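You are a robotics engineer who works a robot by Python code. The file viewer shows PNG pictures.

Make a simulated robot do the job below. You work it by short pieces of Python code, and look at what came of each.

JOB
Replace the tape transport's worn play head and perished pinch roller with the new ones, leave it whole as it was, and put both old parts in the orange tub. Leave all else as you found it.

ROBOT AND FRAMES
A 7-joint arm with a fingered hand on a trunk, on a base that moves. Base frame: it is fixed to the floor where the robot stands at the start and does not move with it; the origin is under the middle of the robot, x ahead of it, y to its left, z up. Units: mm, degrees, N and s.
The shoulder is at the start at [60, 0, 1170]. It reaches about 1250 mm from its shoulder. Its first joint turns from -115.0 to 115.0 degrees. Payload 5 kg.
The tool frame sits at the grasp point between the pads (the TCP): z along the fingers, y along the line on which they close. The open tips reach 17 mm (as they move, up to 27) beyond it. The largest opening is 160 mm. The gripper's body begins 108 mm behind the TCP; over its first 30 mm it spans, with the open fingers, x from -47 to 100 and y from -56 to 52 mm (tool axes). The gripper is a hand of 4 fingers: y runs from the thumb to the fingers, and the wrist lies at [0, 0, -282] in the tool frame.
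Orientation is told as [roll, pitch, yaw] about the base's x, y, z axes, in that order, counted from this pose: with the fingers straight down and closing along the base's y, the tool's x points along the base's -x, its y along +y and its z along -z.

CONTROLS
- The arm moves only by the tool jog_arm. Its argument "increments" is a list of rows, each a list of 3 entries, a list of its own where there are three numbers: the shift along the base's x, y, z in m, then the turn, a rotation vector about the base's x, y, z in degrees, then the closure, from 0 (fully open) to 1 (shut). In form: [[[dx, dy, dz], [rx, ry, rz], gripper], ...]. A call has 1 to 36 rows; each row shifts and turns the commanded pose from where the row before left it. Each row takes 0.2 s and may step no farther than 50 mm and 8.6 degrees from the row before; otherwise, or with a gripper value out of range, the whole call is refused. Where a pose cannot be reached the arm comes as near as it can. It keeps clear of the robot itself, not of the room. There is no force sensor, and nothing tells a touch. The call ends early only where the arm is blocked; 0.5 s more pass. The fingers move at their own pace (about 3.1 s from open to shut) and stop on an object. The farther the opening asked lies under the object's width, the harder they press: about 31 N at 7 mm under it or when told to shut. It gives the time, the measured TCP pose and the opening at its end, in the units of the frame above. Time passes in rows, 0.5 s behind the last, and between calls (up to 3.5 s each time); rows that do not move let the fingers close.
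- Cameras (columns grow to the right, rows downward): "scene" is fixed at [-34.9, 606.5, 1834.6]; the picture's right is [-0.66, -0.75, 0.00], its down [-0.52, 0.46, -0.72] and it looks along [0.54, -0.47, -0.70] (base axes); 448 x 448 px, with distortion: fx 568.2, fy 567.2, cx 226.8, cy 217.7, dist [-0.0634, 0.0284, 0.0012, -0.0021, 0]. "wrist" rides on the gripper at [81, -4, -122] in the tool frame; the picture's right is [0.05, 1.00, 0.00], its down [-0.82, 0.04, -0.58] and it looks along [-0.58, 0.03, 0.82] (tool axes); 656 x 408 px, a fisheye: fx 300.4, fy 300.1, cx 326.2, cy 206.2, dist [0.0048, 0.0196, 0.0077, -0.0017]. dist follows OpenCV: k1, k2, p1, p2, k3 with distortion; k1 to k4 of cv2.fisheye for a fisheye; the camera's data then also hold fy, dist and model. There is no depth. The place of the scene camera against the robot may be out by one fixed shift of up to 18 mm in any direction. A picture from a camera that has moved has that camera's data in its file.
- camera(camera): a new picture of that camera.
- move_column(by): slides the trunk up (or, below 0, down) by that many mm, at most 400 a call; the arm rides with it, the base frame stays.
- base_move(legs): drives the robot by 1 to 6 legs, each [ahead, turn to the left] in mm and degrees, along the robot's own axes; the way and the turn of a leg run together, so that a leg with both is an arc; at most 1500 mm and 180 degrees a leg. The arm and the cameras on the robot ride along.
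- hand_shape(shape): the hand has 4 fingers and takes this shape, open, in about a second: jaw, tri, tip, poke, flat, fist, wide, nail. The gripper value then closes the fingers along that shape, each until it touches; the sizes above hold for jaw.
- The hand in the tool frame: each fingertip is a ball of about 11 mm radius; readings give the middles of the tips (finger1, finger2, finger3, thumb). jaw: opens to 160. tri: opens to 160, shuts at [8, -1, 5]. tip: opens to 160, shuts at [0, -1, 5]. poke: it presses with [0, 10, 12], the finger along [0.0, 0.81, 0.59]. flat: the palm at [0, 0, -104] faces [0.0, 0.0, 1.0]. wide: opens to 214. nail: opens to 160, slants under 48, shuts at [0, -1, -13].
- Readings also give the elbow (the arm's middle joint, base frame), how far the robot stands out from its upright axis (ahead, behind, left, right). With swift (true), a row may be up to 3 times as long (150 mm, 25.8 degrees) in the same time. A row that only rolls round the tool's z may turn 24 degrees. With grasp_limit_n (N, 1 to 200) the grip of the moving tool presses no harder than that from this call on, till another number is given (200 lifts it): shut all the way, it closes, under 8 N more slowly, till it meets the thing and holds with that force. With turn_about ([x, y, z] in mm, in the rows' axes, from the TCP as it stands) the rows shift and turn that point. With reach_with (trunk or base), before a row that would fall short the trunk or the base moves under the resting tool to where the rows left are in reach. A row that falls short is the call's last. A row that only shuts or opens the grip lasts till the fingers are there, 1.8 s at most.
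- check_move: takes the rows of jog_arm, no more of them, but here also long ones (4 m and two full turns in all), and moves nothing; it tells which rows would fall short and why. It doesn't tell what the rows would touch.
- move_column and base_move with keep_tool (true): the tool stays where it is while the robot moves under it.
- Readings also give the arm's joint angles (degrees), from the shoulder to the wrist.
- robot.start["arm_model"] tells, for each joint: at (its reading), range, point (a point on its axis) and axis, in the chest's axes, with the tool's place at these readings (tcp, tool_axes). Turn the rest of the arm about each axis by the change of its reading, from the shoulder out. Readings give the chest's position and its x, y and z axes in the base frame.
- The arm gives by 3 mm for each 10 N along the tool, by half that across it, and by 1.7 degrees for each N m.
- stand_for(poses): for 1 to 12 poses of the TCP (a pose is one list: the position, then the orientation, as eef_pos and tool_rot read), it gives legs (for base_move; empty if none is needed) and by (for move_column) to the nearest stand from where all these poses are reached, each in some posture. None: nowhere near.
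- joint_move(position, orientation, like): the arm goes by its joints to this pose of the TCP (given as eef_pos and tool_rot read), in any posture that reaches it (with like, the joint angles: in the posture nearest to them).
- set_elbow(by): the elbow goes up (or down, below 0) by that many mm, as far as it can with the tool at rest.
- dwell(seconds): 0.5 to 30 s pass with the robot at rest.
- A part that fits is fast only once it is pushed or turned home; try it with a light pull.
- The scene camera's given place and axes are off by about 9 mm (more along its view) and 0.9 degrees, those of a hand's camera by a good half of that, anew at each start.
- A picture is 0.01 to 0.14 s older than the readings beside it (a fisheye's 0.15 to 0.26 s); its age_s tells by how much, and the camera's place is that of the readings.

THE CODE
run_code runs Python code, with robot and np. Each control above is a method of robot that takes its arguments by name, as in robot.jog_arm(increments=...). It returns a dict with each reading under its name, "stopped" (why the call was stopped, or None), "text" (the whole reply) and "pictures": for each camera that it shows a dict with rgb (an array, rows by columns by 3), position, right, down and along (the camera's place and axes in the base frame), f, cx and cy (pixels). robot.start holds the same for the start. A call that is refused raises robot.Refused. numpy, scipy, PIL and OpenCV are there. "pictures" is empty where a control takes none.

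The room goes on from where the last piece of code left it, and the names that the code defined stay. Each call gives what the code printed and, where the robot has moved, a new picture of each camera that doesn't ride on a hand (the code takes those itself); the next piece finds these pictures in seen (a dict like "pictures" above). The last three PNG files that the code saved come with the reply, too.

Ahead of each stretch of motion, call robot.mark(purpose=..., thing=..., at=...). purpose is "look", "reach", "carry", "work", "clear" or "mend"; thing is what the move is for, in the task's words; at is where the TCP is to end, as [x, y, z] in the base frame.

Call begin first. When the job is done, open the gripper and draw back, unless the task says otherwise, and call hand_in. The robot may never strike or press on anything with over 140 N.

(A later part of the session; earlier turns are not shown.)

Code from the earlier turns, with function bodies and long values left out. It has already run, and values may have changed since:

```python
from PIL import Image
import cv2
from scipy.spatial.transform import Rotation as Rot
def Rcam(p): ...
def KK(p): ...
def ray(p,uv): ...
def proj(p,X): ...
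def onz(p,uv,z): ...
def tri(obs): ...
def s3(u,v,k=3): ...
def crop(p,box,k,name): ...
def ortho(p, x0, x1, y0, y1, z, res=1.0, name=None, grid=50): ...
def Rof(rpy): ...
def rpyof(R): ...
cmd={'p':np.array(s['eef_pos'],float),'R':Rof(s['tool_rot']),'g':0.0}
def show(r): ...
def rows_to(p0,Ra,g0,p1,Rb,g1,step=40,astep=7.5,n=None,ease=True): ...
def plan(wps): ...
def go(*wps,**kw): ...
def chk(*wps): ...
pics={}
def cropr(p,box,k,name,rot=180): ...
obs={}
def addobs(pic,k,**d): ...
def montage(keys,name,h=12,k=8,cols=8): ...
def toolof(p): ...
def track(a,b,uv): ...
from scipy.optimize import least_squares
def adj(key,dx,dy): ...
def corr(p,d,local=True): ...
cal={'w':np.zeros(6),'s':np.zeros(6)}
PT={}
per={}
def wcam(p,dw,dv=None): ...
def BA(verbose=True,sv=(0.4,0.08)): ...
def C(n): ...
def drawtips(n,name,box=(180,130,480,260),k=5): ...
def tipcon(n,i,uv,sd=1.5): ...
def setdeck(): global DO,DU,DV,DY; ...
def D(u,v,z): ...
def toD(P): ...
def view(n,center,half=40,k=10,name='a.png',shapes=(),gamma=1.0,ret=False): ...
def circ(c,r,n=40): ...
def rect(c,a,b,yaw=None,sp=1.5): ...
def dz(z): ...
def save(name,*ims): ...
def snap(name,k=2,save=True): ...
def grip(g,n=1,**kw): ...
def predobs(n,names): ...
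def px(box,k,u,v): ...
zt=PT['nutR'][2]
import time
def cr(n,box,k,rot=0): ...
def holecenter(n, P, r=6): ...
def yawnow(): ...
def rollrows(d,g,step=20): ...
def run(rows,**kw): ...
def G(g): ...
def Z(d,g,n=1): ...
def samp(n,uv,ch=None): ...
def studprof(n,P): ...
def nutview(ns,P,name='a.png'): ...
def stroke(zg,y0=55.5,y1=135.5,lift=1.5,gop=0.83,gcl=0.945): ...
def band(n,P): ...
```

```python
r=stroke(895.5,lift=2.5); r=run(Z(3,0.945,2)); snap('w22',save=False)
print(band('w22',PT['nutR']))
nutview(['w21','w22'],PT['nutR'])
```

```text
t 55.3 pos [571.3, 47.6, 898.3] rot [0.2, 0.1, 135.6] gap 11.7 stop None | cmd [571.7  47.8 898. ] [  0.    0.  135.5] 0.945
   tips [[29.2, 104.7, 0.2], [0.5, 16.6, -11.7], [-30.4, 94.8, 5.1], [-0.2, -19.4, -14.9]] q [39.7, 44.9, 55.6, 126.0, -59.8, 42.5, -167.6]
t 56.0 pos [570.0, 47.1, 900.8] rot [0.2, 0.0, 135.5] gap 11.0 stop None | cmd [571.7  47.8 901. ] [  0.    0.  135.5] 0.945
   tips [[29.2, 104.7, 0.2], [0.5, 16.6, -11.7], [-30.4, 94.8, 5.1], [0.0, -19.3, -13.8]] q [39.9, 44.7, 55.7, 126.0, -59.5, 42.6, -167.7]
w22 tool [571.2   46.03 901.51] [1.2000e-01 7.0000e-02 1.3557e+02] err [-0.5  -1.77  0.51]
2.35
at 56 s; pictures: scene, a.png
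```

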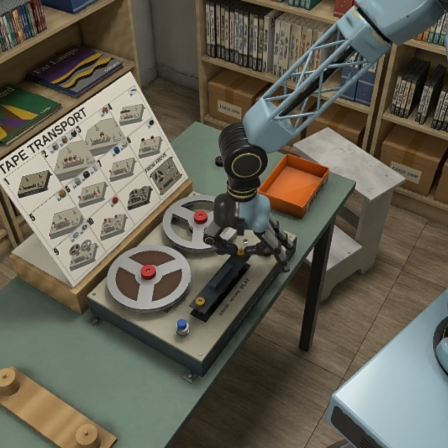

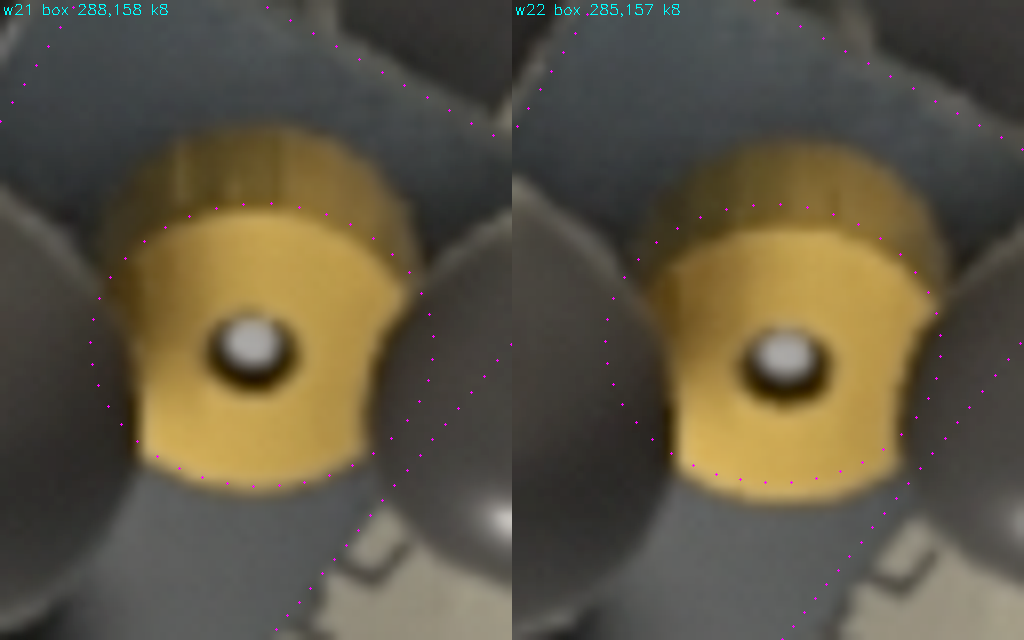

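```python
def ringfit(n,P,rad,rng=5):
    q=C(n); g=pics[n]['rgb'].astype(np.float32).mean(2); c=proj(q,P)
    if not(8<c[0]<648 and 8<c[1]<400): return None
    u1=proj(q,circ(P,rad-0.45,32)); u2=proj(q,circ(P,rad+0.9,32))
    d=np.arange(-rng,rng+.01,.2); DX,DY_=np.meshgrid(d,d)
    def m(u): return cv2.remap(g,(u[None,:,0]+DX.ravel()[:,None]).astype(np.float32),(u[None,:,1]+DY_.ravel()[:,None]).astype(np.float32),cv2.INTER_LINEAR).mean(1)
    sc=m(u2)-m(u1); i=np.argmax(sc); return c+[DX.ravel()[i],DY_.ravel()[i]],sc[i]
RAD={'white':3.1,'redR':3.6,'redL':3.6,'nutL':2.6,'nutR':2.6}
for n in ['w12','w13','w14','w16','w17','w18','w19','w20','w21','w22']:
    o=[]
    for m in ['white','redL','nutR']:
        f=ringfit(n,PT[m],RAD[m]); 
        if f: o.append((m,np.round(f[0],1).tolist(),np.round(f[0]-proj(C(n),PT[m]),1).tolist(),int(f[1])))
    print(n,np.round(pics[n]['tcp']-pics[n]['cmd'],1),pics[n]['cmd'][2],o)
```

```text
w12 [-0.3 -0.3 -0.4] 893.0 [('white', [393.8, 63.7], [-1.4, -0.2], 165), ('redL', [149.2, 339.4], [-5.0, 5.0], 4), ('nutR', [317.7, 210.6], [-1.6, 0.4], 132)]
w13 [-0.7 -0.3 -3.4] 898.0 [('white', [393.0, 62.7], [0.0, 0.0], 160), ('redL', [149.6, 338.1], [-5.0, 5.0], 2), ('nutR', [318.1, 207.4], [-0.4, 0.0], 139)]
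w14 [-0.2  1.   0.6] 901.5 [('white', [390.8, 58.8], [-1.0, 0.8], 157), ('redL', [161.6, 329.9], [3.8, 4.6], 0), ('nutR', [318.7, 198.2], [-2.0, 2.0], 131)]
w16 [-1.6 -0.5  0.9] 901.5 [('white', [443.8, 116.3], [3.0, 0.8], 147), ('redL', [59.5, 243.0], [0.2, 2.4], 35), ('nutR', [319.9, 197.3], [2.2, 1.2], 53)]
w17 [ 0.1 -0.3 -0.9] 895.5 [('white', [254.1, 56.6], [-3.4, -1.0], 157), ('redL', [328.1, 376.8], [-1.0, -0.4], 28), ('nutR', [317.7, 205.0], [-3.0, -2.6], 47)]
w18 [-1.6  0.3  0.3] 897.0 [('white', [436.0, 103.5], [-4.8, -5.0], 34), ('redL', [73.0, 257.9], [5.0, -2.4], 20), ('nutR', [318.6, 201.3], [0.0, 0.0], 86)]
w19 [-1.4 -0.8  0.7] 900.0 [('white', [439.9, 108.8], [3.4, 1.0], 139), ('redL', [69.1, 260.5], [-1.6, 2.0], 32), ('nutR', [318.4, 200.6], [1.2, 1.8], 71)]
w20 [-0.2 -0.8  1.4] 897.0 [('white', [442.1, 112.4], [-0.2, -4.0], 144), ('redL', [66.0, 257.5], [2.2, 5.0], 20), ('nutR', [319.0, 203.3], [0.2, 0.2], 64)]
w21 [-0.3  0.1  1.4] 897.5 [('white', [442.3, 111.7], [-0.8, -2.4], 145), ('redL', [65.0, 256.6], [0.8, 3.6], 33), ('nutR', [319.0, 201.5], [-1.2, 0.2], 60)]
w22 [-0.5 -1.8  0.5] 901.0 [('white', [441.4, 114.5], [3.8, 0.6], 146), ('redL', [64.5, 254.7], [-1.8, 2.2], 34), ('nutR', [318.7, 202.3], [1.6, 2.2], 62)]
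at 56 s; pictures: none, as the robot has not moved
```

```python
snap('w23',save=False); time.sleep(1); snap('w24',save=False)
for n in ['w22','w23','w24']:
    o=[]
    for m in ['white','redL','nutR']:
        f=ringfit(n,PT[m],RAD[m]); 
        if f: o.append((m,np.round(f[0],1).tolist(),np.round(f[0]-proj(C(n),PT[m]),1).tolist(),int(f[1])))
    print(n,pics[n]['age_s'],o,band(n,PT['nutR']))
```

```text
w23 tool [571.2   46.03 901.51] [1.2000e-01 7.0000e-02 1.3557e+02] err [-0.5  -1.77  0.51]
w24 tool [571.2   46.03 901.51] [1.2000e-01 7.0000e-02 1.3557e+02] err [-0.5  -1.77  0.51]
w22 0.227 [('white', [441.4, 114.5], [3.8, 0.6], 146), ('redL', [64.5, 254.7], [-1.8, 2.2], 34), ('nutR', [318.7, 202.3], [1.6, 2.2], 62)] 2.35
w23 0.227 [('white', [441.4, 114.5], [3.8, 0.6], 145), ('redL', [64.5, 254.7], [-1.8, 2.2], 33), ('nutR', [318.7, 202.3], [1.6, 2.2], 61)] 2.35
w24 0.227 [('white', [441.4, 114.5], [3.8, 0.6], 145), ('redL', [64.5, 254.7], [-1.8, 2.2], 34), ('nutR', [318.7, 202.3], [1.6, 2.2], 62)] 2.4
at 56 s; pictures: none, as the robot has not moved
```

```python
def stroke(zg,y0=55.5,y1=135.5,lift=4,gop=0.83,gcl=0.945):
    rows=G(gop)+rollrows(y0-yawnow(),gop,20)
    if abs(zg-cmd['p'][2])>0.05: rows+=Z(zg-cmd['p'][2],gop,1)
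    rows+=G(gcl)+rollrows(y1-y0,gcl,20)+(Z(lift,gcl,2) if lift else [])
    return run(rows)
tot=347
for i in range(2):
    r=stroke(895.5,lift=5); tot+=80; n='u%d'%tot; snap(n,save=False); b=band(n,PT['nutR']); print(tot,b)
    if b>3.2 or b<1.0: break
nutview(['w22']+[k for k in pics if k[0]=='u'][-2:],PT['nutR'])
```

```text
t 61.4 pos [570.0, 47.2, 900.7] rot [-0.1, 0.1, 135.9] gap 11.8 stop None | cmd [571.7  47.8 900.5] [  0.    0.  135.5] 0.945
   tips [[29.4, 93.5, 5.4], [0.5, 16.6, -11.7], [-29.5, 103.1, 2.3], [0.2, -19.1, -15.4]] q [40.0, 44.5, 55.7, 126.2, -59.6, 42.0, -168.1]
u427 tool [571.27  46.22 901.36] [-2.9000e-01  8.0000e-02  1.3596e+02] err [-0.43 -1.58  0.86]
427 2.4
t 66.7 pos [570.8, 48.1, 898.4] rot [0.2, 0.1, 135.8] gap 12.5 stop None | cmd [571.7  47.8 900.5] [  0.    0.  135.5] 0.945
   tips [[29.9, 95.0, 4.5], [0.5, 16.6, -11.7], [-30.4, 97.2, 3.4], [0.2, -19.1, -15.4]] q [39.8, 44.8, 55.7, 126.1, -59.9, 42.5, -167.7]
u507 tool [571.82  46.68 899.49] [3.0000e-02 8.0000e-02 1.3582e+02] err [ 0.12 -1.12 -1.01]
507 2.6
at 67 s; pictures: scene, a.png
```

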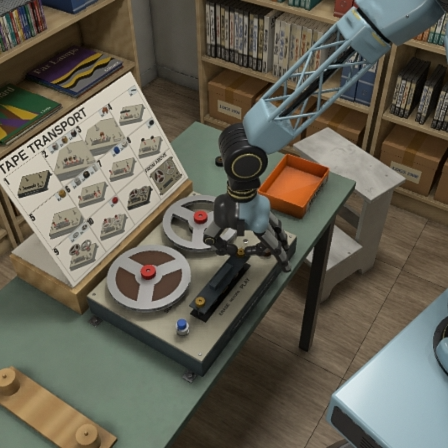

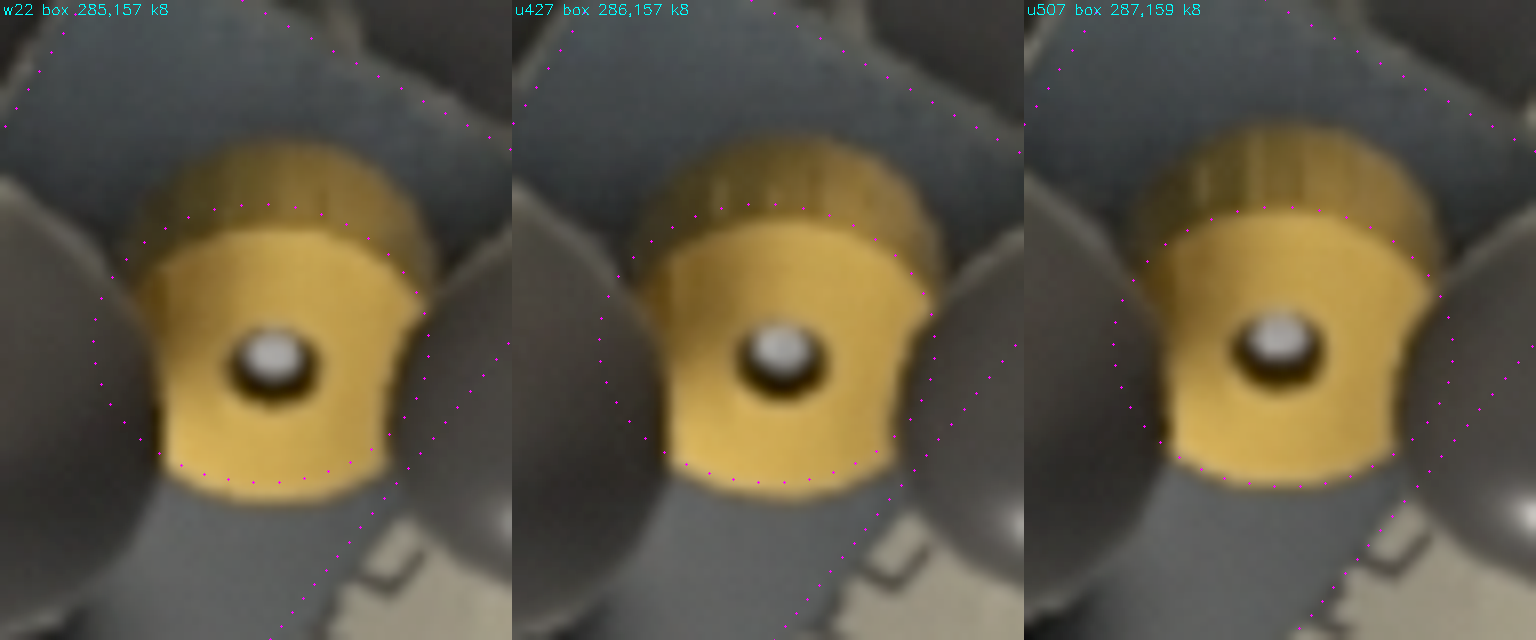

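```python
for i in range(3):
    r=stroke(896,lift=4.5); tot+=80; n='u%d'%tot; snap(n,save=False)
    try: b=band(n,PT['nutR'])
    except Exception as e: b=9
    print(tot,b)
    if b>3.4 or b<1.5: break
nutview([k for k in pics if k[0]=='u'][-3:],PT['nutR'])
```

```text
t 71.8 pos [570.8, 47.9, 899.5] rot [0.0, 0.2, 135.6] gap 12.1 stop None | cmd [571.7  47.8 900.5] [  0.    0.  135.5] 0.945
   tips [[30.2, 94.8, 4.8], [0.5, 16.6, -11.7], [-30.7, 101.0, 3.5], [0.3, -19.2, -13.8]] q [40.2, 44.9, 56.1, 126.2, -60.3, 42.6, -167.2]
u587 tool [571.13  45.84 901.1 ] [-1.0000e-02  1.4000e-01  1.3565e+02] err [-0.57 -1.96  0.6 ]
587 2.7
t 77.1 pos [570.4, 48.4, 899.1] rot [0.1, -0.2, 135.6] gap 12.4 stop None | cmd [571.7  47.8 900.5] [  0.    0.  135.5] 0.945
   tips [[30.2, 96.2, 4.6], [0.5, 16.6, -11.7], [-30.2, 94.3, 4.2], [-0.1, -18.8, -14.8]] q [40.3, 45.1, 56.2, 126.0, -59.8, 42.9, -167.7]
u667 tool [571.6   46.69 900.52] [ 6.0000e-02 -2.2000e-01  1.3563e+02] err [-0.1  -1.11  0.02]
667 2.75
t 82.6 pos [569.4, 48.1, 899.3] rot [-0.3, 0.1, 135.4] gap 12.7 stop None | cmd [571.7  47.8 900.5] [  0.    0.  135.5] 0.945
   tips [[29.8, 94.6, 4.5], [0.5, 16.6, -11.7], [-29.8, 94.0, 4.6], [-0.1, -18.8, -14.8]] q [40.3, 45.1, 56.2, 126.3, -60.5, 42.5, -166.9]
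u747 tool [571.25  46.66 898.72] [-2.3000e-01  1.1000e-01  1.3551e+02] err [-0.45 -1.14 -1.78]
747 2.75
at 83 s; pictures: scene, a.png
```

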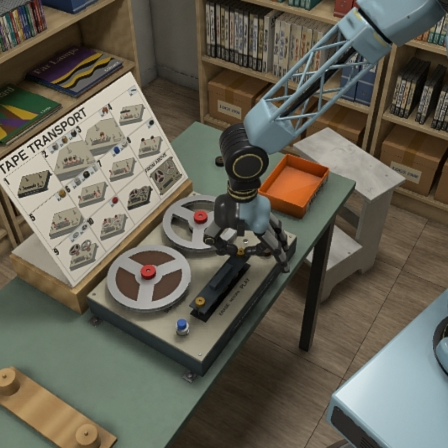

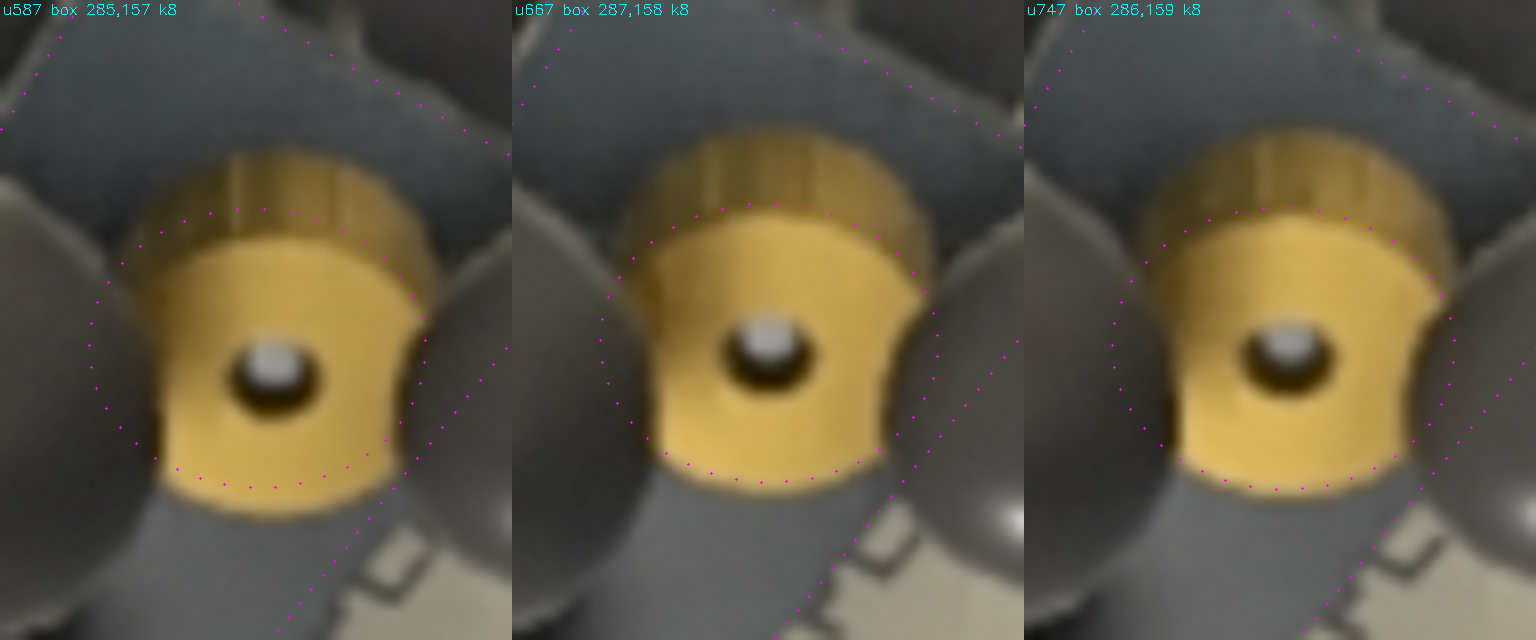

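```python
def gray(n): return cv2.cvtColor(pics[n]['rgb'],cv2.COLOR_RGB2GRAY)
def unpx(n,uv,z): return onz(C(n),np.array(uv,float),z)
# static features in w22 with approximate heights
ref='w22'
im=pics[ref]['rgb'].copy(); Image.fromarray(im).resize((1312,816),Image.BICUBIC).save('a.png')
ns=['w18','w19','w20','w21','w22','u427','u507','u587','u667','u747']
save('b.png',*[cv2.resize(cv2.getRectSubPix(pics[n]['rgb'],(18,18),tuple(map(float,ringfit(n,PT['nutR'],2.6)[0]))),(144,144),interpolation=cv2.INTER_CUBIC) for n in ns])
```

```text
at 83 s; pictures: a.png, b.png
```

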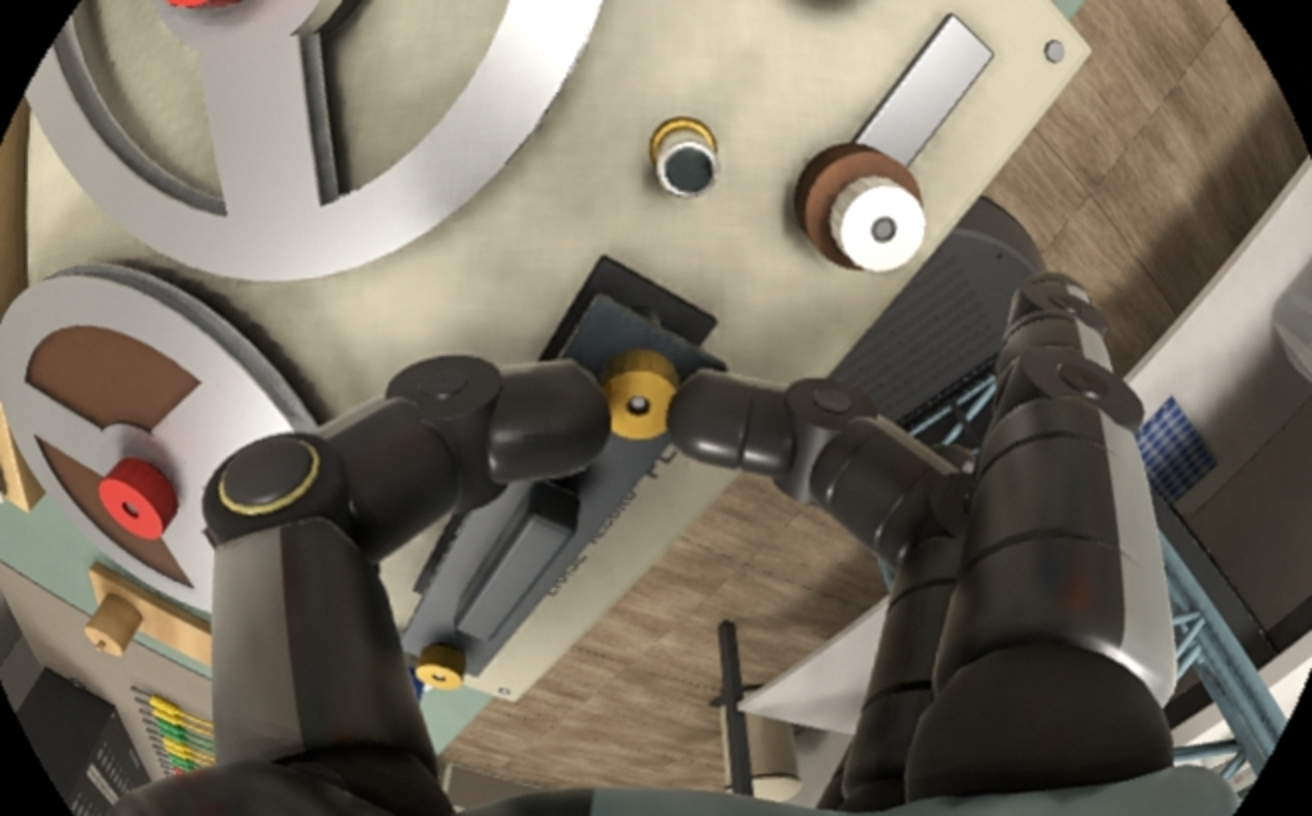

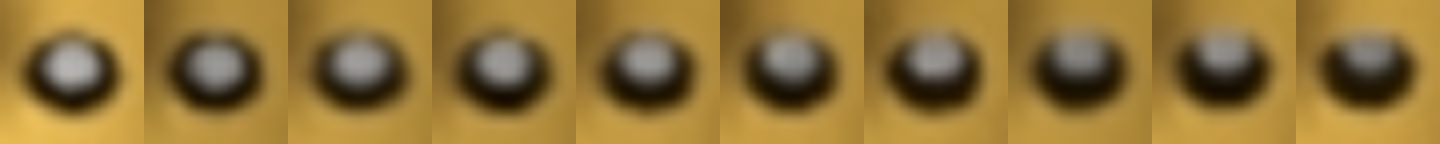

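```python
F=[((605,257),863),((717,320),863),((687,172),888),((883,229),892),((951,15),863),((993,55),863),((1054,50),861),((130,508),903),((226,215),889),((322,203),889),((199,382),889),((438,677),907.6),((504,691),861),((598,293),894)]
uv0=np.array([s3(*f[0],2) for f in F]); X0=np.array([unpx(ref,u,f[1]) for u,f in zip(uv0,F)])
def pnp(n,X,uv,sv=(2.0,0.3),w=None):
    p=pics[n]
    def f(d): return np.r_[((proj(wcam(p,cal['w'],d),X).reshape(-1,2)-uv)/0.3).ravel(),d[:3]/sv[0],d[3:]/sv[1]]
    so=least_squares(f,np.zeros(6),loss='soft_l1'); e=proj(wcam(p,cal['w'],so.x),X).reshape(-1,2)-uv
    return so.x,e
def lk(a,b,uv,guess=None,win=15):
    g=np.float32(uv if guess is None else guess).reshape(-1,1,2).copy()
    q,st,e=cv2.calcOpticalFlowPyrLK(gray(a),gray(b),np.float32(uv).reshape(-1,1,2),g,winSize=(win,win),maxLevel=1,flags=cv2.OPTFLOW_USE_INITIAL_FLOW); return q.reshape(-1,2)
h0=ringfit(ref,PT['nutR'],2.6)[0]; N0=unpx(ref,h0,908.6)
for n,ang in zip(ns,[107,107,187,267,347,427,507,587,667,747]):
    uv=lk(ref,n,uv0,proj(C(n),X0)+uv0-proj(C(ref),X0)); d,e=pnp(n,X0,uv,(3,2))
    q=wcam(pics[n],cal['w'],d)
    # nut top outline: far rim and hole far rim
    t=np.arange(-14,14,0.05); a=N0-q['position']; a[2]=0; a/=np.linalg.norm(a); b=np.array([-a[1],a[0],0])
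    v=np.mean([samp(n,proj(q,N0+np.outer(t,a)+b*k),0)-samp(n,proj(q,N0+np.outer(t,a)+b*k),2) for k in(-1,0,1)],0); g=np.gradient(cv2.GaussianBlur(v[None],(0,0),4)[0])
    far=t[440+np.argmin(g[440:])]; near=t[np.argmin(-g[:60])]
    print(n,ang,np.round(d,2),'rms %.2f'%e.std(),'far rim %.2f'%far,'hole',np.round(onz(q,ringfit(n,PT['nutR'],2.6)[0],908.6)@a-N0@a,2))
```

```text
w18 107 [ 1.5  -2.55  3.01  0.28  0.28 -4.16] rms 20.59 far rim 9.15 hole -0.76
w19 107 [ 0.04 -0.4   0.31  0.01 -0.08  0.04] rms 0.29 far rim 9.80 hole -0.43
w20 187 [-0.44 -0.38  1.45 -0.04 -0.02 -1.59] rms 0.22 far rim 9.70 hole -0.24
w21 267 [-1.11 -0.88  1.69 -0.07 -0.12 -0.86] rms 0.16 far rim 10.10 hole -0.18
w22 347 [-0.02 -0.01 -0.01  0.   -0.   -0.  ] rms 0.00 far rim 10.00 hole -0.01
u427 427 [ 0.12  0.24  0.85 -0.05  0.01  0.06] rms 0.24 far rim 10.05 hole 0.21
u507 507 [-0.99 -0.54  2.06 -0.03 -0.04  0.06] rms 0.08 far rim 10.20 hole 0.25
u587 587 [-0.13  0.13 -0.12 -0.   -0.1  -0.17] rms 0.18 far rim 10.60 hole 0.53
u667 667 [-1.04 -0.2   1.37 -0.05 -0.09  0.12] rms 0.16 far rim 10.75 hole 0.68
u747 747 [-0.32 -0.25  2.43 -0.04 -0.03  0.11] rms 0.36 far rim 10.65 hole 0.77
at 83 s; pictures: none, as the robot has not moved
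```

```python
def pathrows(pts,g):
    p=cmd['p'].copy(); rows=[]
    for q in pts:
        q=np.array(q,float); rows.append([list((q-p)/1000),[0,0,0],float(g)]); p=q
    return rows
def twirl_pts(N,cycles,sgn,rn=10.0,a=22.3,b=24.7,delta=2.0,half=42,na=4,yaw=None):
    yaw=yawnow() if yaw is None else yaw
    ey=np.array([-np.sin(np.radians(yaw)),np.cos(np.radians(yaw)),0]); et=sgn*np.cross([0,0,1],ey)
    Rf=rn+10.3-delta; Rt=rn+11.9-delta; N=np.array(N,float); pts=[]
    ph=np.radians(np.linspace(-half,half,na+1))
    fa=[N+Rf*(np.cos(t)*ey+np.sin(t)*et)-a*ey for t in ph]; ta=[N-Rt*(np.cos(t)*ey+np.sin(t)*et)+b*ey for t in ph]
    pts.append(N-et*Rf*np.sin(ph[-1]))
    for c in range(cycles): pts+=fa+ta
    pts+=[N-et*Rf*np.sin(ph[-1]),N]
    return pts
NR=np.array([571.5,47.8,896.0])
r=run(G(0.86)+rollrows(106.5-yawnow(),0.86,15)+pathrows([NR],0.86))
snap('t0',save=False)
r=run(pathrows(twirl_pts(NR,1,+1),0.86))
snap('t1',save=False)
nutview(['w11','t0','t1'],PT['nutR'])
```

```text
t 84.6 pos [572.2, 48.7, 896.2] rot [-0.2, 0.0, 106.3] gap 21.9 stop None | cmd [571.5  47.8 896. ] [  0.    0.  106.5] 0.86
   tips [[29.7, 123.3, -15.3], [-0.2, 22.0, -12.1], [-29.7, 124.3, -14.1], [0.4, -23.9, -13.5]] q [35.8, 41.8, 50.0, 126.1, -55.7, 38.1, -141.3]
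t0 tool [573.06  45.91 896.53] [-1.7000e-01 -3.0000e-02  1.0618e+02] err [ 1.56 -1.89  0.53]
t 87.7 pos [571.0, 49.1, 895.1] rot [-0.3, 0.0, 106.4] gap 21.8 stop None | cmd [571.5  47.8 896. ] [  0.    0.  106.5] 0.86
   tips [[29.5, 124.9, -14.8], [0.0, 20.6, -12.1], [-30.2, 125.4, -14.7], [-0.2, -22.5, -14.5]] q [36.2, 42.1, 50.5, 126.2, -56.3, 38.4, -141.0]
t1 tool [572.03  48.12 895.31] [-1.9000e-01 -1.0000e-02  1.0632e+02] err [ 0.53  0.32 -0.69]
at 88 s; pictures: scene, a.png
```

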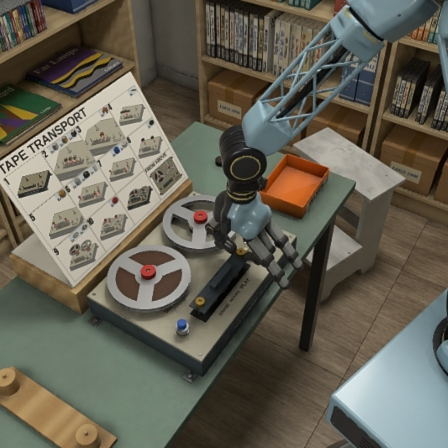

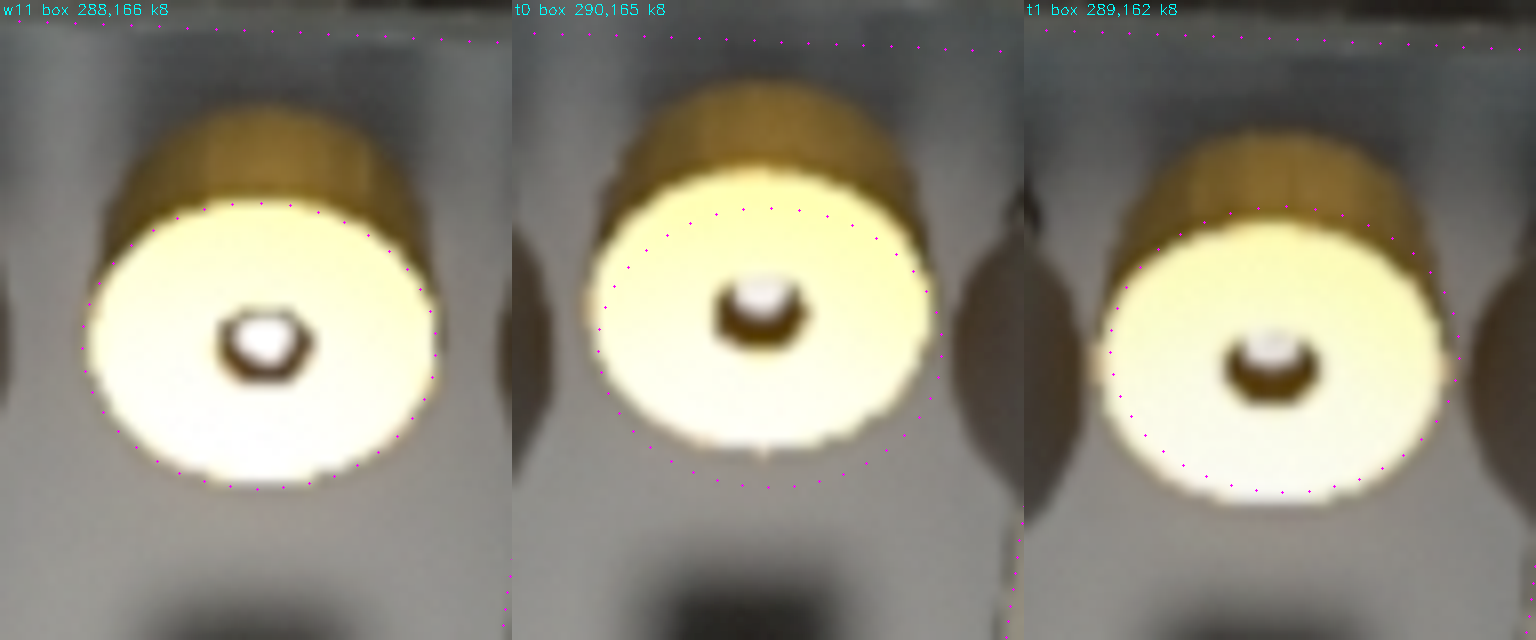

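```python
Image.fromarray(pics['w11']['rgb']).resize((1312,816),Image.BICUBIC).save('a.png')
Image.fromarray(pics['t1']['rgb']).resize((1312,816),Image.BICUBIC).save('b.png')
```

```text
at 88 s; pictures: a.png, b.png
```

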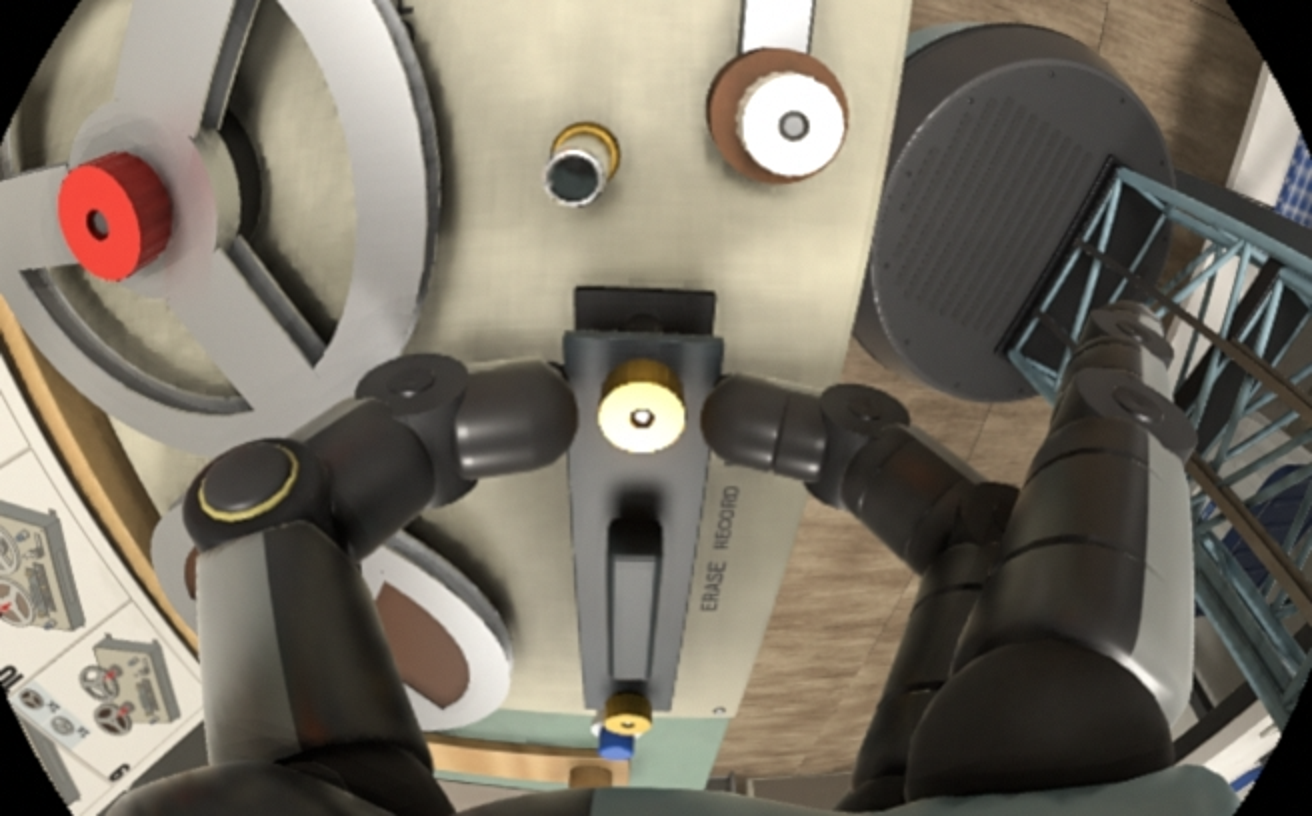

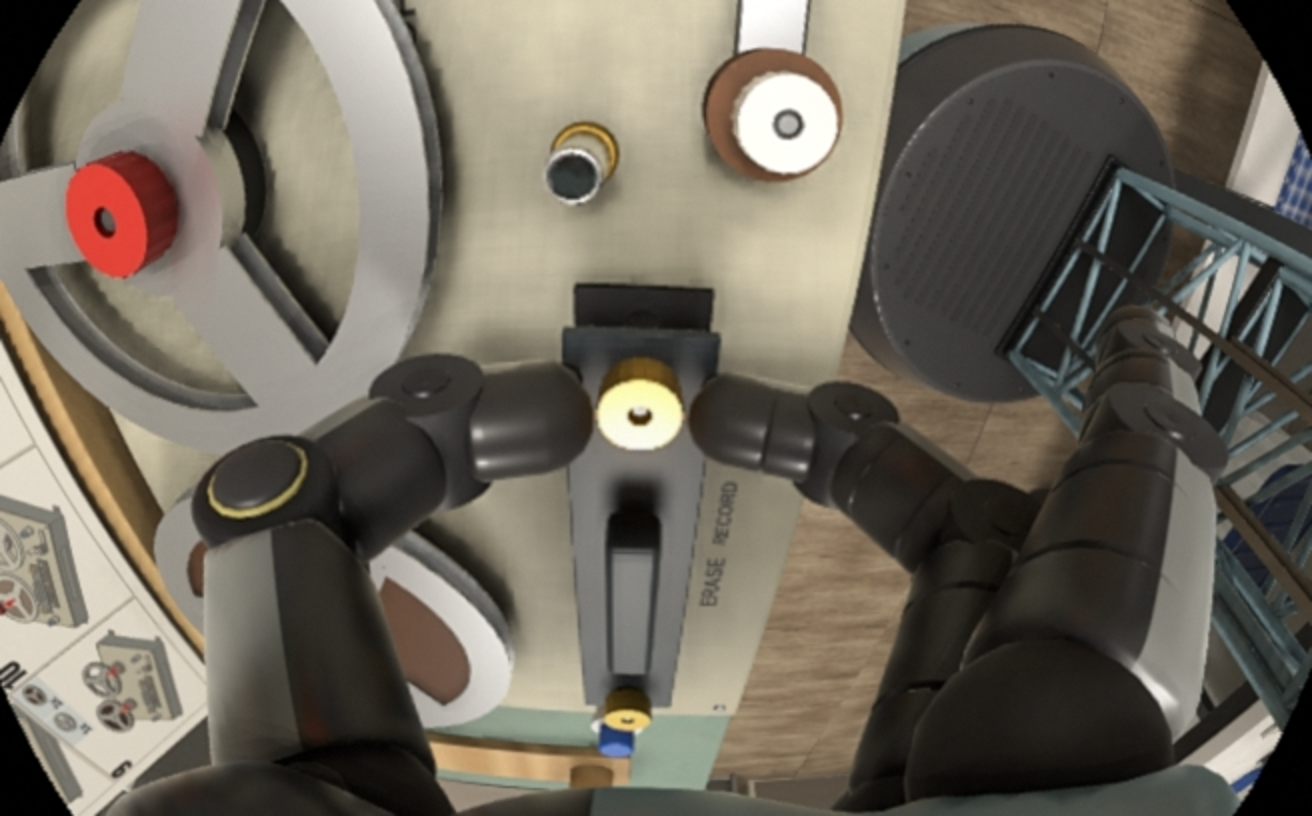

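```python
def patch(n,P,half,res=0.25,q=None):
    q=C(n) if q is None else q; t=np.arange(-half,half+1e-6,res); A,B=np.meshgrid(t,t,indexing='ij')
    uv=proj(q,np.array(P)+np.c_[A.ravel(),B.ravel(),0*A.ravel()]).reshape(len(t),len(t),2).astype(np.float32)
    if uv[...,0].min()<0 or uv[...,0].max()>655 or uv[...,1].min()<0 or uv[...,1].max()>407: return None
    return cv2.remap(pics[n]['rgb'].astype(np.float32),uv[...,0],uv[...,1],cv2.INTER_CUBIC)
LM={}  # name: dict(half, refs=[pic])
def findlm(n,m,rng=4.0,res=0.25,thr=0.8):
    L=LM[m]; P=PT[m]; big=patch(n,P,L['half']+rng,res)
    if big is None: return None
    d0=C(n)['position']-P; d0/=np.linalg.norm(d0)
    refs=sorted([r_ for r_ in L['refs'] if r_!=n],key=lambda r_:-(C(r_)['position']-P)@d0/np.linalg.norm(C(r_)['position']-P))
    for r_ in refs[:1]:
        Pr=onz(C(r_),obs[(r_,m)],P[2]); t=patch(r_,Pr,L['half'],res)
        if t is None: continue
        sc=cv2.matchTemplate(big.mean(2),t.mean(2),cv2.TM_CCOEFF_NORMED); i,j=np.unravel_index(sc.argmax(),sc.shape)
        if sc[i,j]<thr or i in(0,sc.shape[0]-1) or j in(0,sc.shape[1]-1): return None
        f=lambda a,b,c:0.5*(a-c)/(a-2*b+c)
        di=i+f(*sc[i-1:i+2,j]); dj=j+f(*sc[i,j-1:j+2])
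        return proj(C(n),P+np.array([di*res-rng,dj*res-rng,0]))
def addlm(m,n,uv,z,half=5):
    obs[(n,m)]=np.array(uv,float); PT[m]=unpx(n,uv,z); LM[m]=dict(half=half,refs=[n])
for m,h in [('white',5),('redR',6),('redL',6),('nutL',6),('caps',5),('scFR',4),('scFL',4),('scBR',4)]:
    LM[m]=dict(half=h,refs=[k[0] for k in obs if k[1]==m and k[0] in('w1','w2','w3','w4','w5')])
addlm('bpRB','w11',s3(576,287,2),863,4); addlm('bpRF','w11',s3(714,293,2),863,4)
addlm('armB','w17',s3(462,80,2),863,4); del LM['armB'],obs[('w17','armB')],PT['armB']
addlm('armB','w22',s3(951,15,2),863,4); addlm('armF','w22',s3(993,55,2),863,4)
obs[('w22','scFR')]=np.array(s3(1054,50,2)); LM['scFR']['refs']=['w22']
addlm('rw1','w11',s3(313,369,2),889,5); addlm('rw2','w11',s3(252,409,2),889,5); addlm('rw3','w11',s3(383,583,2),889,6)
addlm('tPL','w3',s3(709,392,2),860,7); addlm('tAY','w3',s3(713,358,2),860,7); addlm('tER','w11',s3(709,600,2),860,8); addlm('tRD','w11',s3(729,497,2),860,7)
addlm('blueRt','w2',obs[('w2','blueR')],897,10); del LM['blueRt'],obs[('w2','blueRt')],PT['blueRt']
views=['w2','w3','w4','w5','w8','w10','w11','w13','w16','w17','w19','w22','u507','t1']
def autoobs(n,rng=4.0):
    got=[]
    for m in LM:
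        if (n,m) in obs and n in LM[m]['refs']: got.append(m); continue
        u=findlm(n,m,rng)
        if u is not None: obs[(n,m)]=u; got.append(m)
    return got
for n in views: print(n,autoobs(n))
obs[('w17','nutR')]=ringfit('w17',PT['nutR'],2.6)[0]; obs[('w11','nutR')]=ringfit('w11',PT['nutR'],2.6)[0]; obs[('w10','nutR')]=ringfit('w10',PT['nutR'],2.6)[0]
BA(sv=(0.8,0.12)); setdeck()
```

```text
w2 ['white', 'redR', 'redL', 'caps', 'scBR', 'bpRB', 'bpRF', 'rw1', 'rw2', 'rw3', 'tPL', 'tAY', 'tER', 'tRD']
w3 ['white', 'redR', 'nutL', 'caps', 'scFL', 'scBR', 'bpRB', 'bpRF', 'rw1', 'rw2', 'tPL', 'tAY', 'tER', 'tRD']
w4 ['white', 'redR', 'nutL', 'caps', 'scFL', 'bpRB', 'bpRF', 'rw1', 'rw2', 'tER', 'tRD']
w5 ['white', 'redR', 'nutL', 'caps', 'scFL', 'bpRB', 'bpRF', 'rw1', 'rw2', 'tER', 'tRD']
w8 ['white', 'redR', 'nutL', 'caps', 'scFL', 'bpRB', 'bpRF', 'rw1', 'rw2', 'tER', 'tRD']
w10 ['white', 'redR', 'nutL', 'caps', 'scFL', 'bpRB', 'bpRF', 'rw1', 'rw2', 'tAY', 'tER']
w11 ['white', 'redR', 'nutL', 'caps', 'scFL', 'bpRB', 'bpRF', 'rw1', 'rw2', 'rw3', 'tER', 'tRD']
w13 ['white', 'redR', 'nutL', 'caps', 'scFL', 'bpRB', 'bpRF', 'rw1', 'rw2', 'tER', 'tRD']
w16 ['white', 'redL', 'nutL', 'caps', 'scFR', 'bpRB', 'bpRF', 'armF', 'rw1', 'rw2', 'rw3']
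w17 ['white', 'redL', 'bpRB', 'bpRF', 'rw1', 'rw2', 'rw3', 'tPL', 'tAY']
w19 ['white', 'redL', 'nutL', 'caps', 'bpRB', 'bpRF', 'rw1', 'rw2']
w22 ['white', 'redL', 'nutL', 'caps', 'scFR', 'scFL', 'bpRB', 'bpRF', 'armB', 'armF', 'rw1', 'rw2']
u507 ['white', 'redL', 'nutL', 'caps', 'scFR', 'scFL', 'bpRB', 'bpRF', 'armF', 'rw1', 'rw2']
t1 ['white', 'redR', 'nutL', 'caps', 'scFL', 'bpRB', 'bpRF', 'rw1', 'rw2', 'rw3', 'tER', 'tRD']
wrist [ 2.58  2.91 -1.63  0.01  0.12  0.2 ] sd [0.39 0.46 0.9  0.07 0.11 0.12] tool shift [-1.3   2.65 -3.01]
scene [-3.92  4.31  1.87 -0.51 -0.29  0.05]
rms 0.14245361896923242
bad {('w17', 'bpRB'): [0.0, -0.8]}
armF [568.8 -85.3 855.7] [ 7.2  9.3 19.9]
blueL [516.5 253.2 897.8] [0.9 1.1 1.1]
blueR [619.8 -61.3 897.7] [0.5 0.5 1.1]
bpRB [593.9  41.8 862.7] [0.4 0.5 1.1]
bpRF [556.5  30.8 863. ] [0.4 0.5 1.1]
caps [602.1   4.8 890. ] [0.4 0.4 1.1]
nutL [527.8 197.4 908.3] [0.7 0.9 1. ]
nutR [571.9  47.1 908.4] [0.4 0.5 1. ]
redL [665.1 227.2 903.8] [0.7 1.  1.1]
redR [720.6  38.9 904. ] [0.6 0.6 1.1]
roller [ 931.5 -203.3  815.3] [1.4 1.1 1.6]
rw1 [660.2  76.3 887.3] [0.5 0.6 1.1]
rw2 [681.7  97.5 888.3] [0.6 0.7 1.2]
rw3 [634.8 165.7 887.8] [0.6 1.  1.2]
scBL [718.9 336.7 862.2] [1.2 1.4 1.1]
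scBR [824.2 -23.3 862.3] [0.9 0.8 1.1]
scFL [455.  259.2 862.2] [0.9 1.1 1.1]
scFR [ 561.7 -101.3  862.2] [0.5 0.5 1.1]
tAY [530.6  66.  861.4] [0.5 0.7 1.4]
tER [503.7 161.1 861.7] [0.8 1.1 1.4]
tPL [525.5  82.9 861.4] [0.5 0.8 1.5]
tRD [520.7 102.4 861.4] [0.6 0.8 1.4]
tc [ 625.  -432.1  800.8] [1.4 1.  2.4]
tfc [1139.2 -279.8  801.2] [2.6 1.6 2.2]
white [563.2 -22.3 893.1] [0.4 0.4 1. ]
t1 [-0.58 -0.38  0.53 -0.02  0.02  0.02]
u507 [-0.71  0.2  -0.01 -0.02  0.    0.05]
w0 [ 0.18  0.16 -0.18 -0.04  0.02  0.1 ]
w1 [ 0.12 -0.06 -0.06 -0.02  0.01 -0.06]
w10 [-0.17 -0.47 -0.26 -0.05 -0.01  0.04]
w11 [ 0.3   0.76  0.04 -0.11  0.07 -0.03]
w13 [-0.16 -0.39  0.03  0.03  0.    0.02]
w16 [ 0.9   0.31 -0.6   0.01 -0.   -0.17]
w17 [-0.56  0.75  1.32  0.04  0.03 -0.04]
w19 [-0.09  0.43 -1.79 -0.   -0.09  0.05]
w2 [ 0.83  0.23  0.21  0.25 -0.05  0.04]
w22 [ 0.2   0.63 -2.05  0.02  0.03 -0.02]
w3 [-0.63 -0.12  0.51 -0.06 -0.04 -0.13]
w4 [ 0.35 -0.82  0.3   0.07  0.11  0.  ]
w5 [ 0.22 -1.01  0.51  0.    0.01  0.03]
w7 [-0.25 -0.39 -0.07 -0.02  0.    0.03]
w8 [ 0.1   0.08  0.58 -0.02 -0.11 -0.  ]
at 88 s; pictures: none, as the robot has not moved
```

```python
for m in ['armF','armB']:
    LM.pop(m,None); PT.pop(m,None)
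    for k in [k for k in obs if k[1]==m]: del obs[k]
def locate(n,rng=4.0,verbose=True,skip=(),sv=(1.5,0.2)):
    per.pop(n,None)
    for it in range(2):
        ms=[];U=[]
        for m in LM:
            if m in skip: continue
            u=obs[(n,m)] if n in LM[m]['refs'] else findlm(n,m,rng if it==0 else 1.5)
            if u is not None: ms.append(m);U.append(u)
        if len(ms)<2: print(n,'too few marks',ms); return truetool(n)
        d,e=pnp(n,np.array([PT[m] for m in ms]),np.array(U),sv); per[n]=d
    for m,u,ee in zip(ms,U,e):
        if np.abs(ee).max()<1: obs_auto[(n,m)]=u
    t,R=truetool(n)
    if verbose: print(n,len(ms),'marks rms %.2f'%e.std(),'true tcp',np.round(t,2),np.round(rpyof(R),2),'true-cmd',np.round(t-pics[n]['cmd'],2))
    return t,R
obs_auto={}
def truetool(n):
    t,R=toolof(pics[n]); d=per.get(n,np.zeros(6)); dR=Rot.from_rotvec(d[3:],degrees=True).as_matrix(); c=t-R[:,2]*200
    return c+dR@(t-c)+d[:3],dR@R
def axisheight(n,uv,P):
    q=C(n); d=ray(q,uv); v=P[:2]-q['position'][:2]; s_=v@d[:2]/(d[:2]@d[:2]); X=q['position']+s_*d
    return X[2],np.round(X[:2]-P[:2],2)
def topfit(n,P,rad=10,rng=2.5,zr=(-2,10),ch='rb',arcs=None):
    # fit the top rim of a disc whose axis is near P: returns height on the axis
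    q=C(n); rgb=pics[n]['rgb'].astype(np.float32); g=np.ascontiguousarray(rgb[...,0]+rgb[...,1]*0.5)
    a=P-q['position']; th0=np.arctan2(a[1],a[0]); th=th0+np.radians(np.r_[-40:41:5,140:221:5])
    def m(z,r_): 
        uv=proj(q,np.c_[P[0]+r_*np.cos(th),P[1]+r_*np.sin(th),np.full(len(th),z)]).astype(np.float32); return cv2.remap(g,uv[None,:,0],uv[None,:,1],cv2.INTER_CUBIC).mean()
    zs=np.arange(P[2]+zr[0],P[2]+zr[1],0.05); sc=[m(z,rad-.5)-m(z,rad+.5) for z in zs]; return round(zs[np.argmax(sc)],2)
for n in ['w10','w11','w13','w17','w19','w22','u427','u507','u587','u667','u747','t0','t1']:
    locate(n); print('     nut top',topfit(n,PT['nutR']))
```

```text
w10 11 marks rms 0.13 true tcp [571.5   46.82 939.63] [-8.0000e-02 -1.3000e-01  1.0646e+02] true-cmd [-0.2  -0.98 -0.37]
     nut top 908.7
w11 12 marks rms 0.11 true tcp [571.72  47.93 893.17] [-7.0000e-02 -1.6000e-01  1.0649e+02] true-cmd [0.02 0.13 0.17]
     nut top 908.6
w13 11 marks rms 0.07 true tcp [570.82  47.18 894.59] [-4.0000e-02 -1.4000e-01  1.0645e+02] true-cmd [-0.88 -0.62 -3.41]
     nut top 908.55
w17 9 marks rms 0.24 true tcp [571.1   48.38 895.88] [ 0.14  0.17 58.25] true-cmd [-0.6   0.58  0.38]
     nut top 908.05
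w19 9 marks rms 0.08 true tcp [570.5  47.4 898.9] [1.0000e-02 1.4000e-01 1.3363e+02] true-cmd [-1.2 -0.4 -1.1]
     nut top 908.45
w22 10 marks rms 0.10 true tcp [571.28  46.75 899.44] [1.1000e-01 5.0000e-02 1.3554e+02] true-cmd [-0.42 -1.05 -1.56]
     nut top 908.95
u427 10 marks rms 0.10 true tcp [571.41  47.   900.12] [-2.8000e-01  1.0000e-01  1.3598e+02] true-cmd [-0.29 -0.8  -0.38]
     nut top 909.15
u507 10 marks rms 0.09 true tcp [571.09  46.8  899.49] [5.0000e-02 1.0000e-01 1.3587e+02] true-cmd [-0.61 -1.   -1.01]
     nut top 909.25
u587 10 marks rms 0.10 true tcp [571.44  46.75 898.9 ] [-2.000e-02  1.800e-01  1.355e+02] true-cmd [-0.26 -1.05 -1.6 ]
     nut top 909.5
u667 9 marks rms 0.08 true tcp [570.97  47.07 899.87] [ 5.0000e-02 -2.1000e-01  1.3571e+02] true-cmd [-0.73 -0.73 -0.63]
     nut top 909.65
u747 10 marks rms 0.08 true tcp [571.12  46.98 899.1 ] [-2.5000e-01  1.2000e-01  1.3557e+02] true-cmd [-0.58 -0.82 -1.4 ]
     nut top 909.9
t0 12 marks rms 0.10 true tcp [571.72  48.14 898.37] [-2.400e-01  2.000e-02  1.065e+02] true-cmd [0.22 0.34 2.37]
     nut top 910.2
t1 12 marks rms 0.11 true tcp [571.38  47.65 895.85] [ -0.16  -0.   106.35] true-cmd [-0.12 -0.15 -0.15]
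     nut top 910.25
at 88 s; pictures: none, as the robot has not moved
```

```python
r=run(G(0.945)+rollrows(29,0.945,15)+Z(6,0.945,3)); tot+=29
snap('t2',save=False); locate('t2'); print(topfit('t2',PT['nutR']))
nutview(['u747','t2'],PT['nutR'])
```

```text
t 89.7 pos [569.3, 48.4, 901.0] rot [0.0, 0.1, 135.4] gap 11.9 stop None | cmd [571.5  47.8 902. ] [  0.    0.  135.5] 0.945
   tips [[29.4, 96.8, 4.3], [0.2, 17.0, -12.0], [-29.7, 97.4, 3.9], [-0.2, -18.5, -13.5]] q [40.3, 44.9, 56.3, 126.3, -60.2, 42.6, -166.9]
t2 tool [570.8   46.8  902.22] [ -0.22   0.18 135.46] err [-0.7  -1.    0.22]
t2 10 marks rms 0.09 true tcp [570.57  48.29 901.55] [-2.1000e-01  9.0000e-02  1.3547e+02] true-cmd [-0.93  0.49 -0.45]
909.8
at 90 s; pictures: scene, a.png
```

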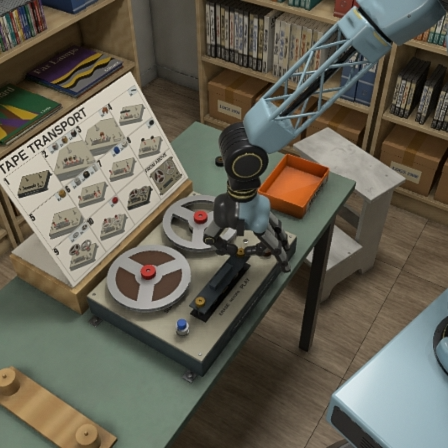

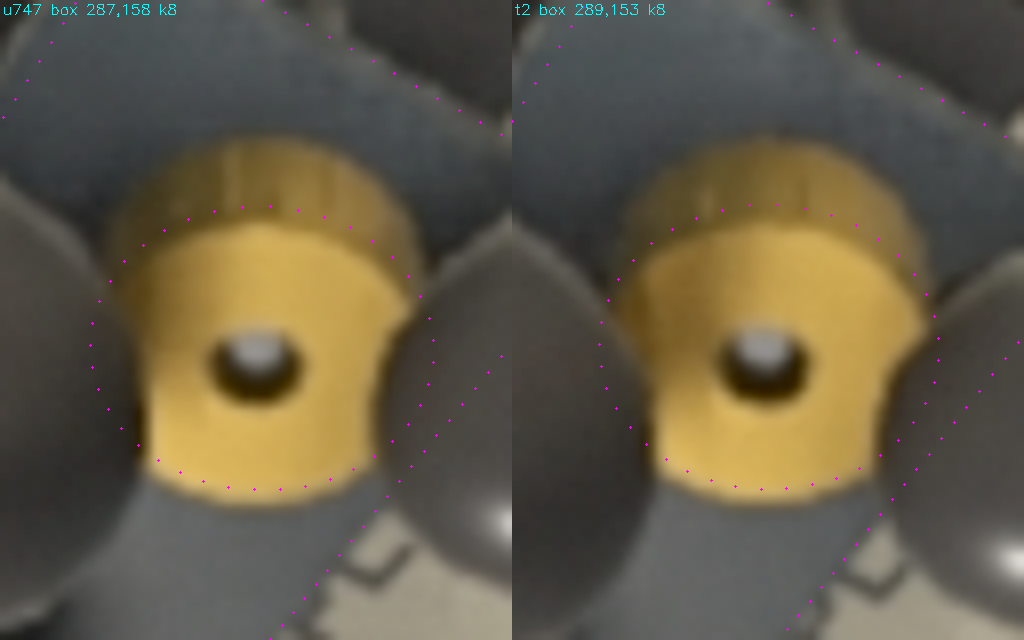

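```python
NR=np.array([571.6,47.5,895.5])
r=run(G(0.86)+rollrows(106.5-yawnow(),0.86,15)+pathrows([NR],0.86)+pathrows([],0.86))
r=run(pathrows(twirl_pts(NR,1,+1,a=22,b=24,delta=5.5,half=45,na=5),0.86))
snap('t3',save=False); locate('t3'); print(topfit('t3',PT['nutR']))
nutview(['t1','t3'],PT['nutR'])
```

```text
t 91.8 pos [571.3, 48.2, 896.3] rot [-0.1, 0.1, 106.5] gap 22.3 stop None | cmd [571.6  47.5 895.5] [  0.    0.  106.5] 0.86
   tips [[29.9, 121.9, -13.0], [-0.1, 22.0, -11.6], [-29.7, 119.3, -9.9], [-0.5, -24.6, -14.1]] q [35.7, 41.8, 49.9, 126.1, -55.8, 38.1, -141.5]
t 95.4 pos [571.9, 49.3, 895.0] rot [-0.1, 0.0, 106.6] gap 21.1 stop None | cmd [571.6  47.5 895.5] [  0.    0.  106.5] 0.86
   tips [[29.2, 122.4, -12.1], [0.1, 21.1, -12.4], [-30.4, 124.6, -14.7], [0.3, -22.6, -14.4]] q [35.9, 42.0, 50.3, 126.0, -56.0, 38.5, -141.5]
t3 tool [572.44  49.06 895.59] [-1.3000e-01  7.0000e-02  1.0662e+02] err [0.84 1.56 0.09]
t3 11 marks rms 0.07 true tcp [572.02  48.69 895.38] [-6.0000e-02  5.0000e-02  1.0662e+02] true-cmd [ 0.42  1.19 -0.12]
910.6
at 95 s; pictures: scene, a.png
```

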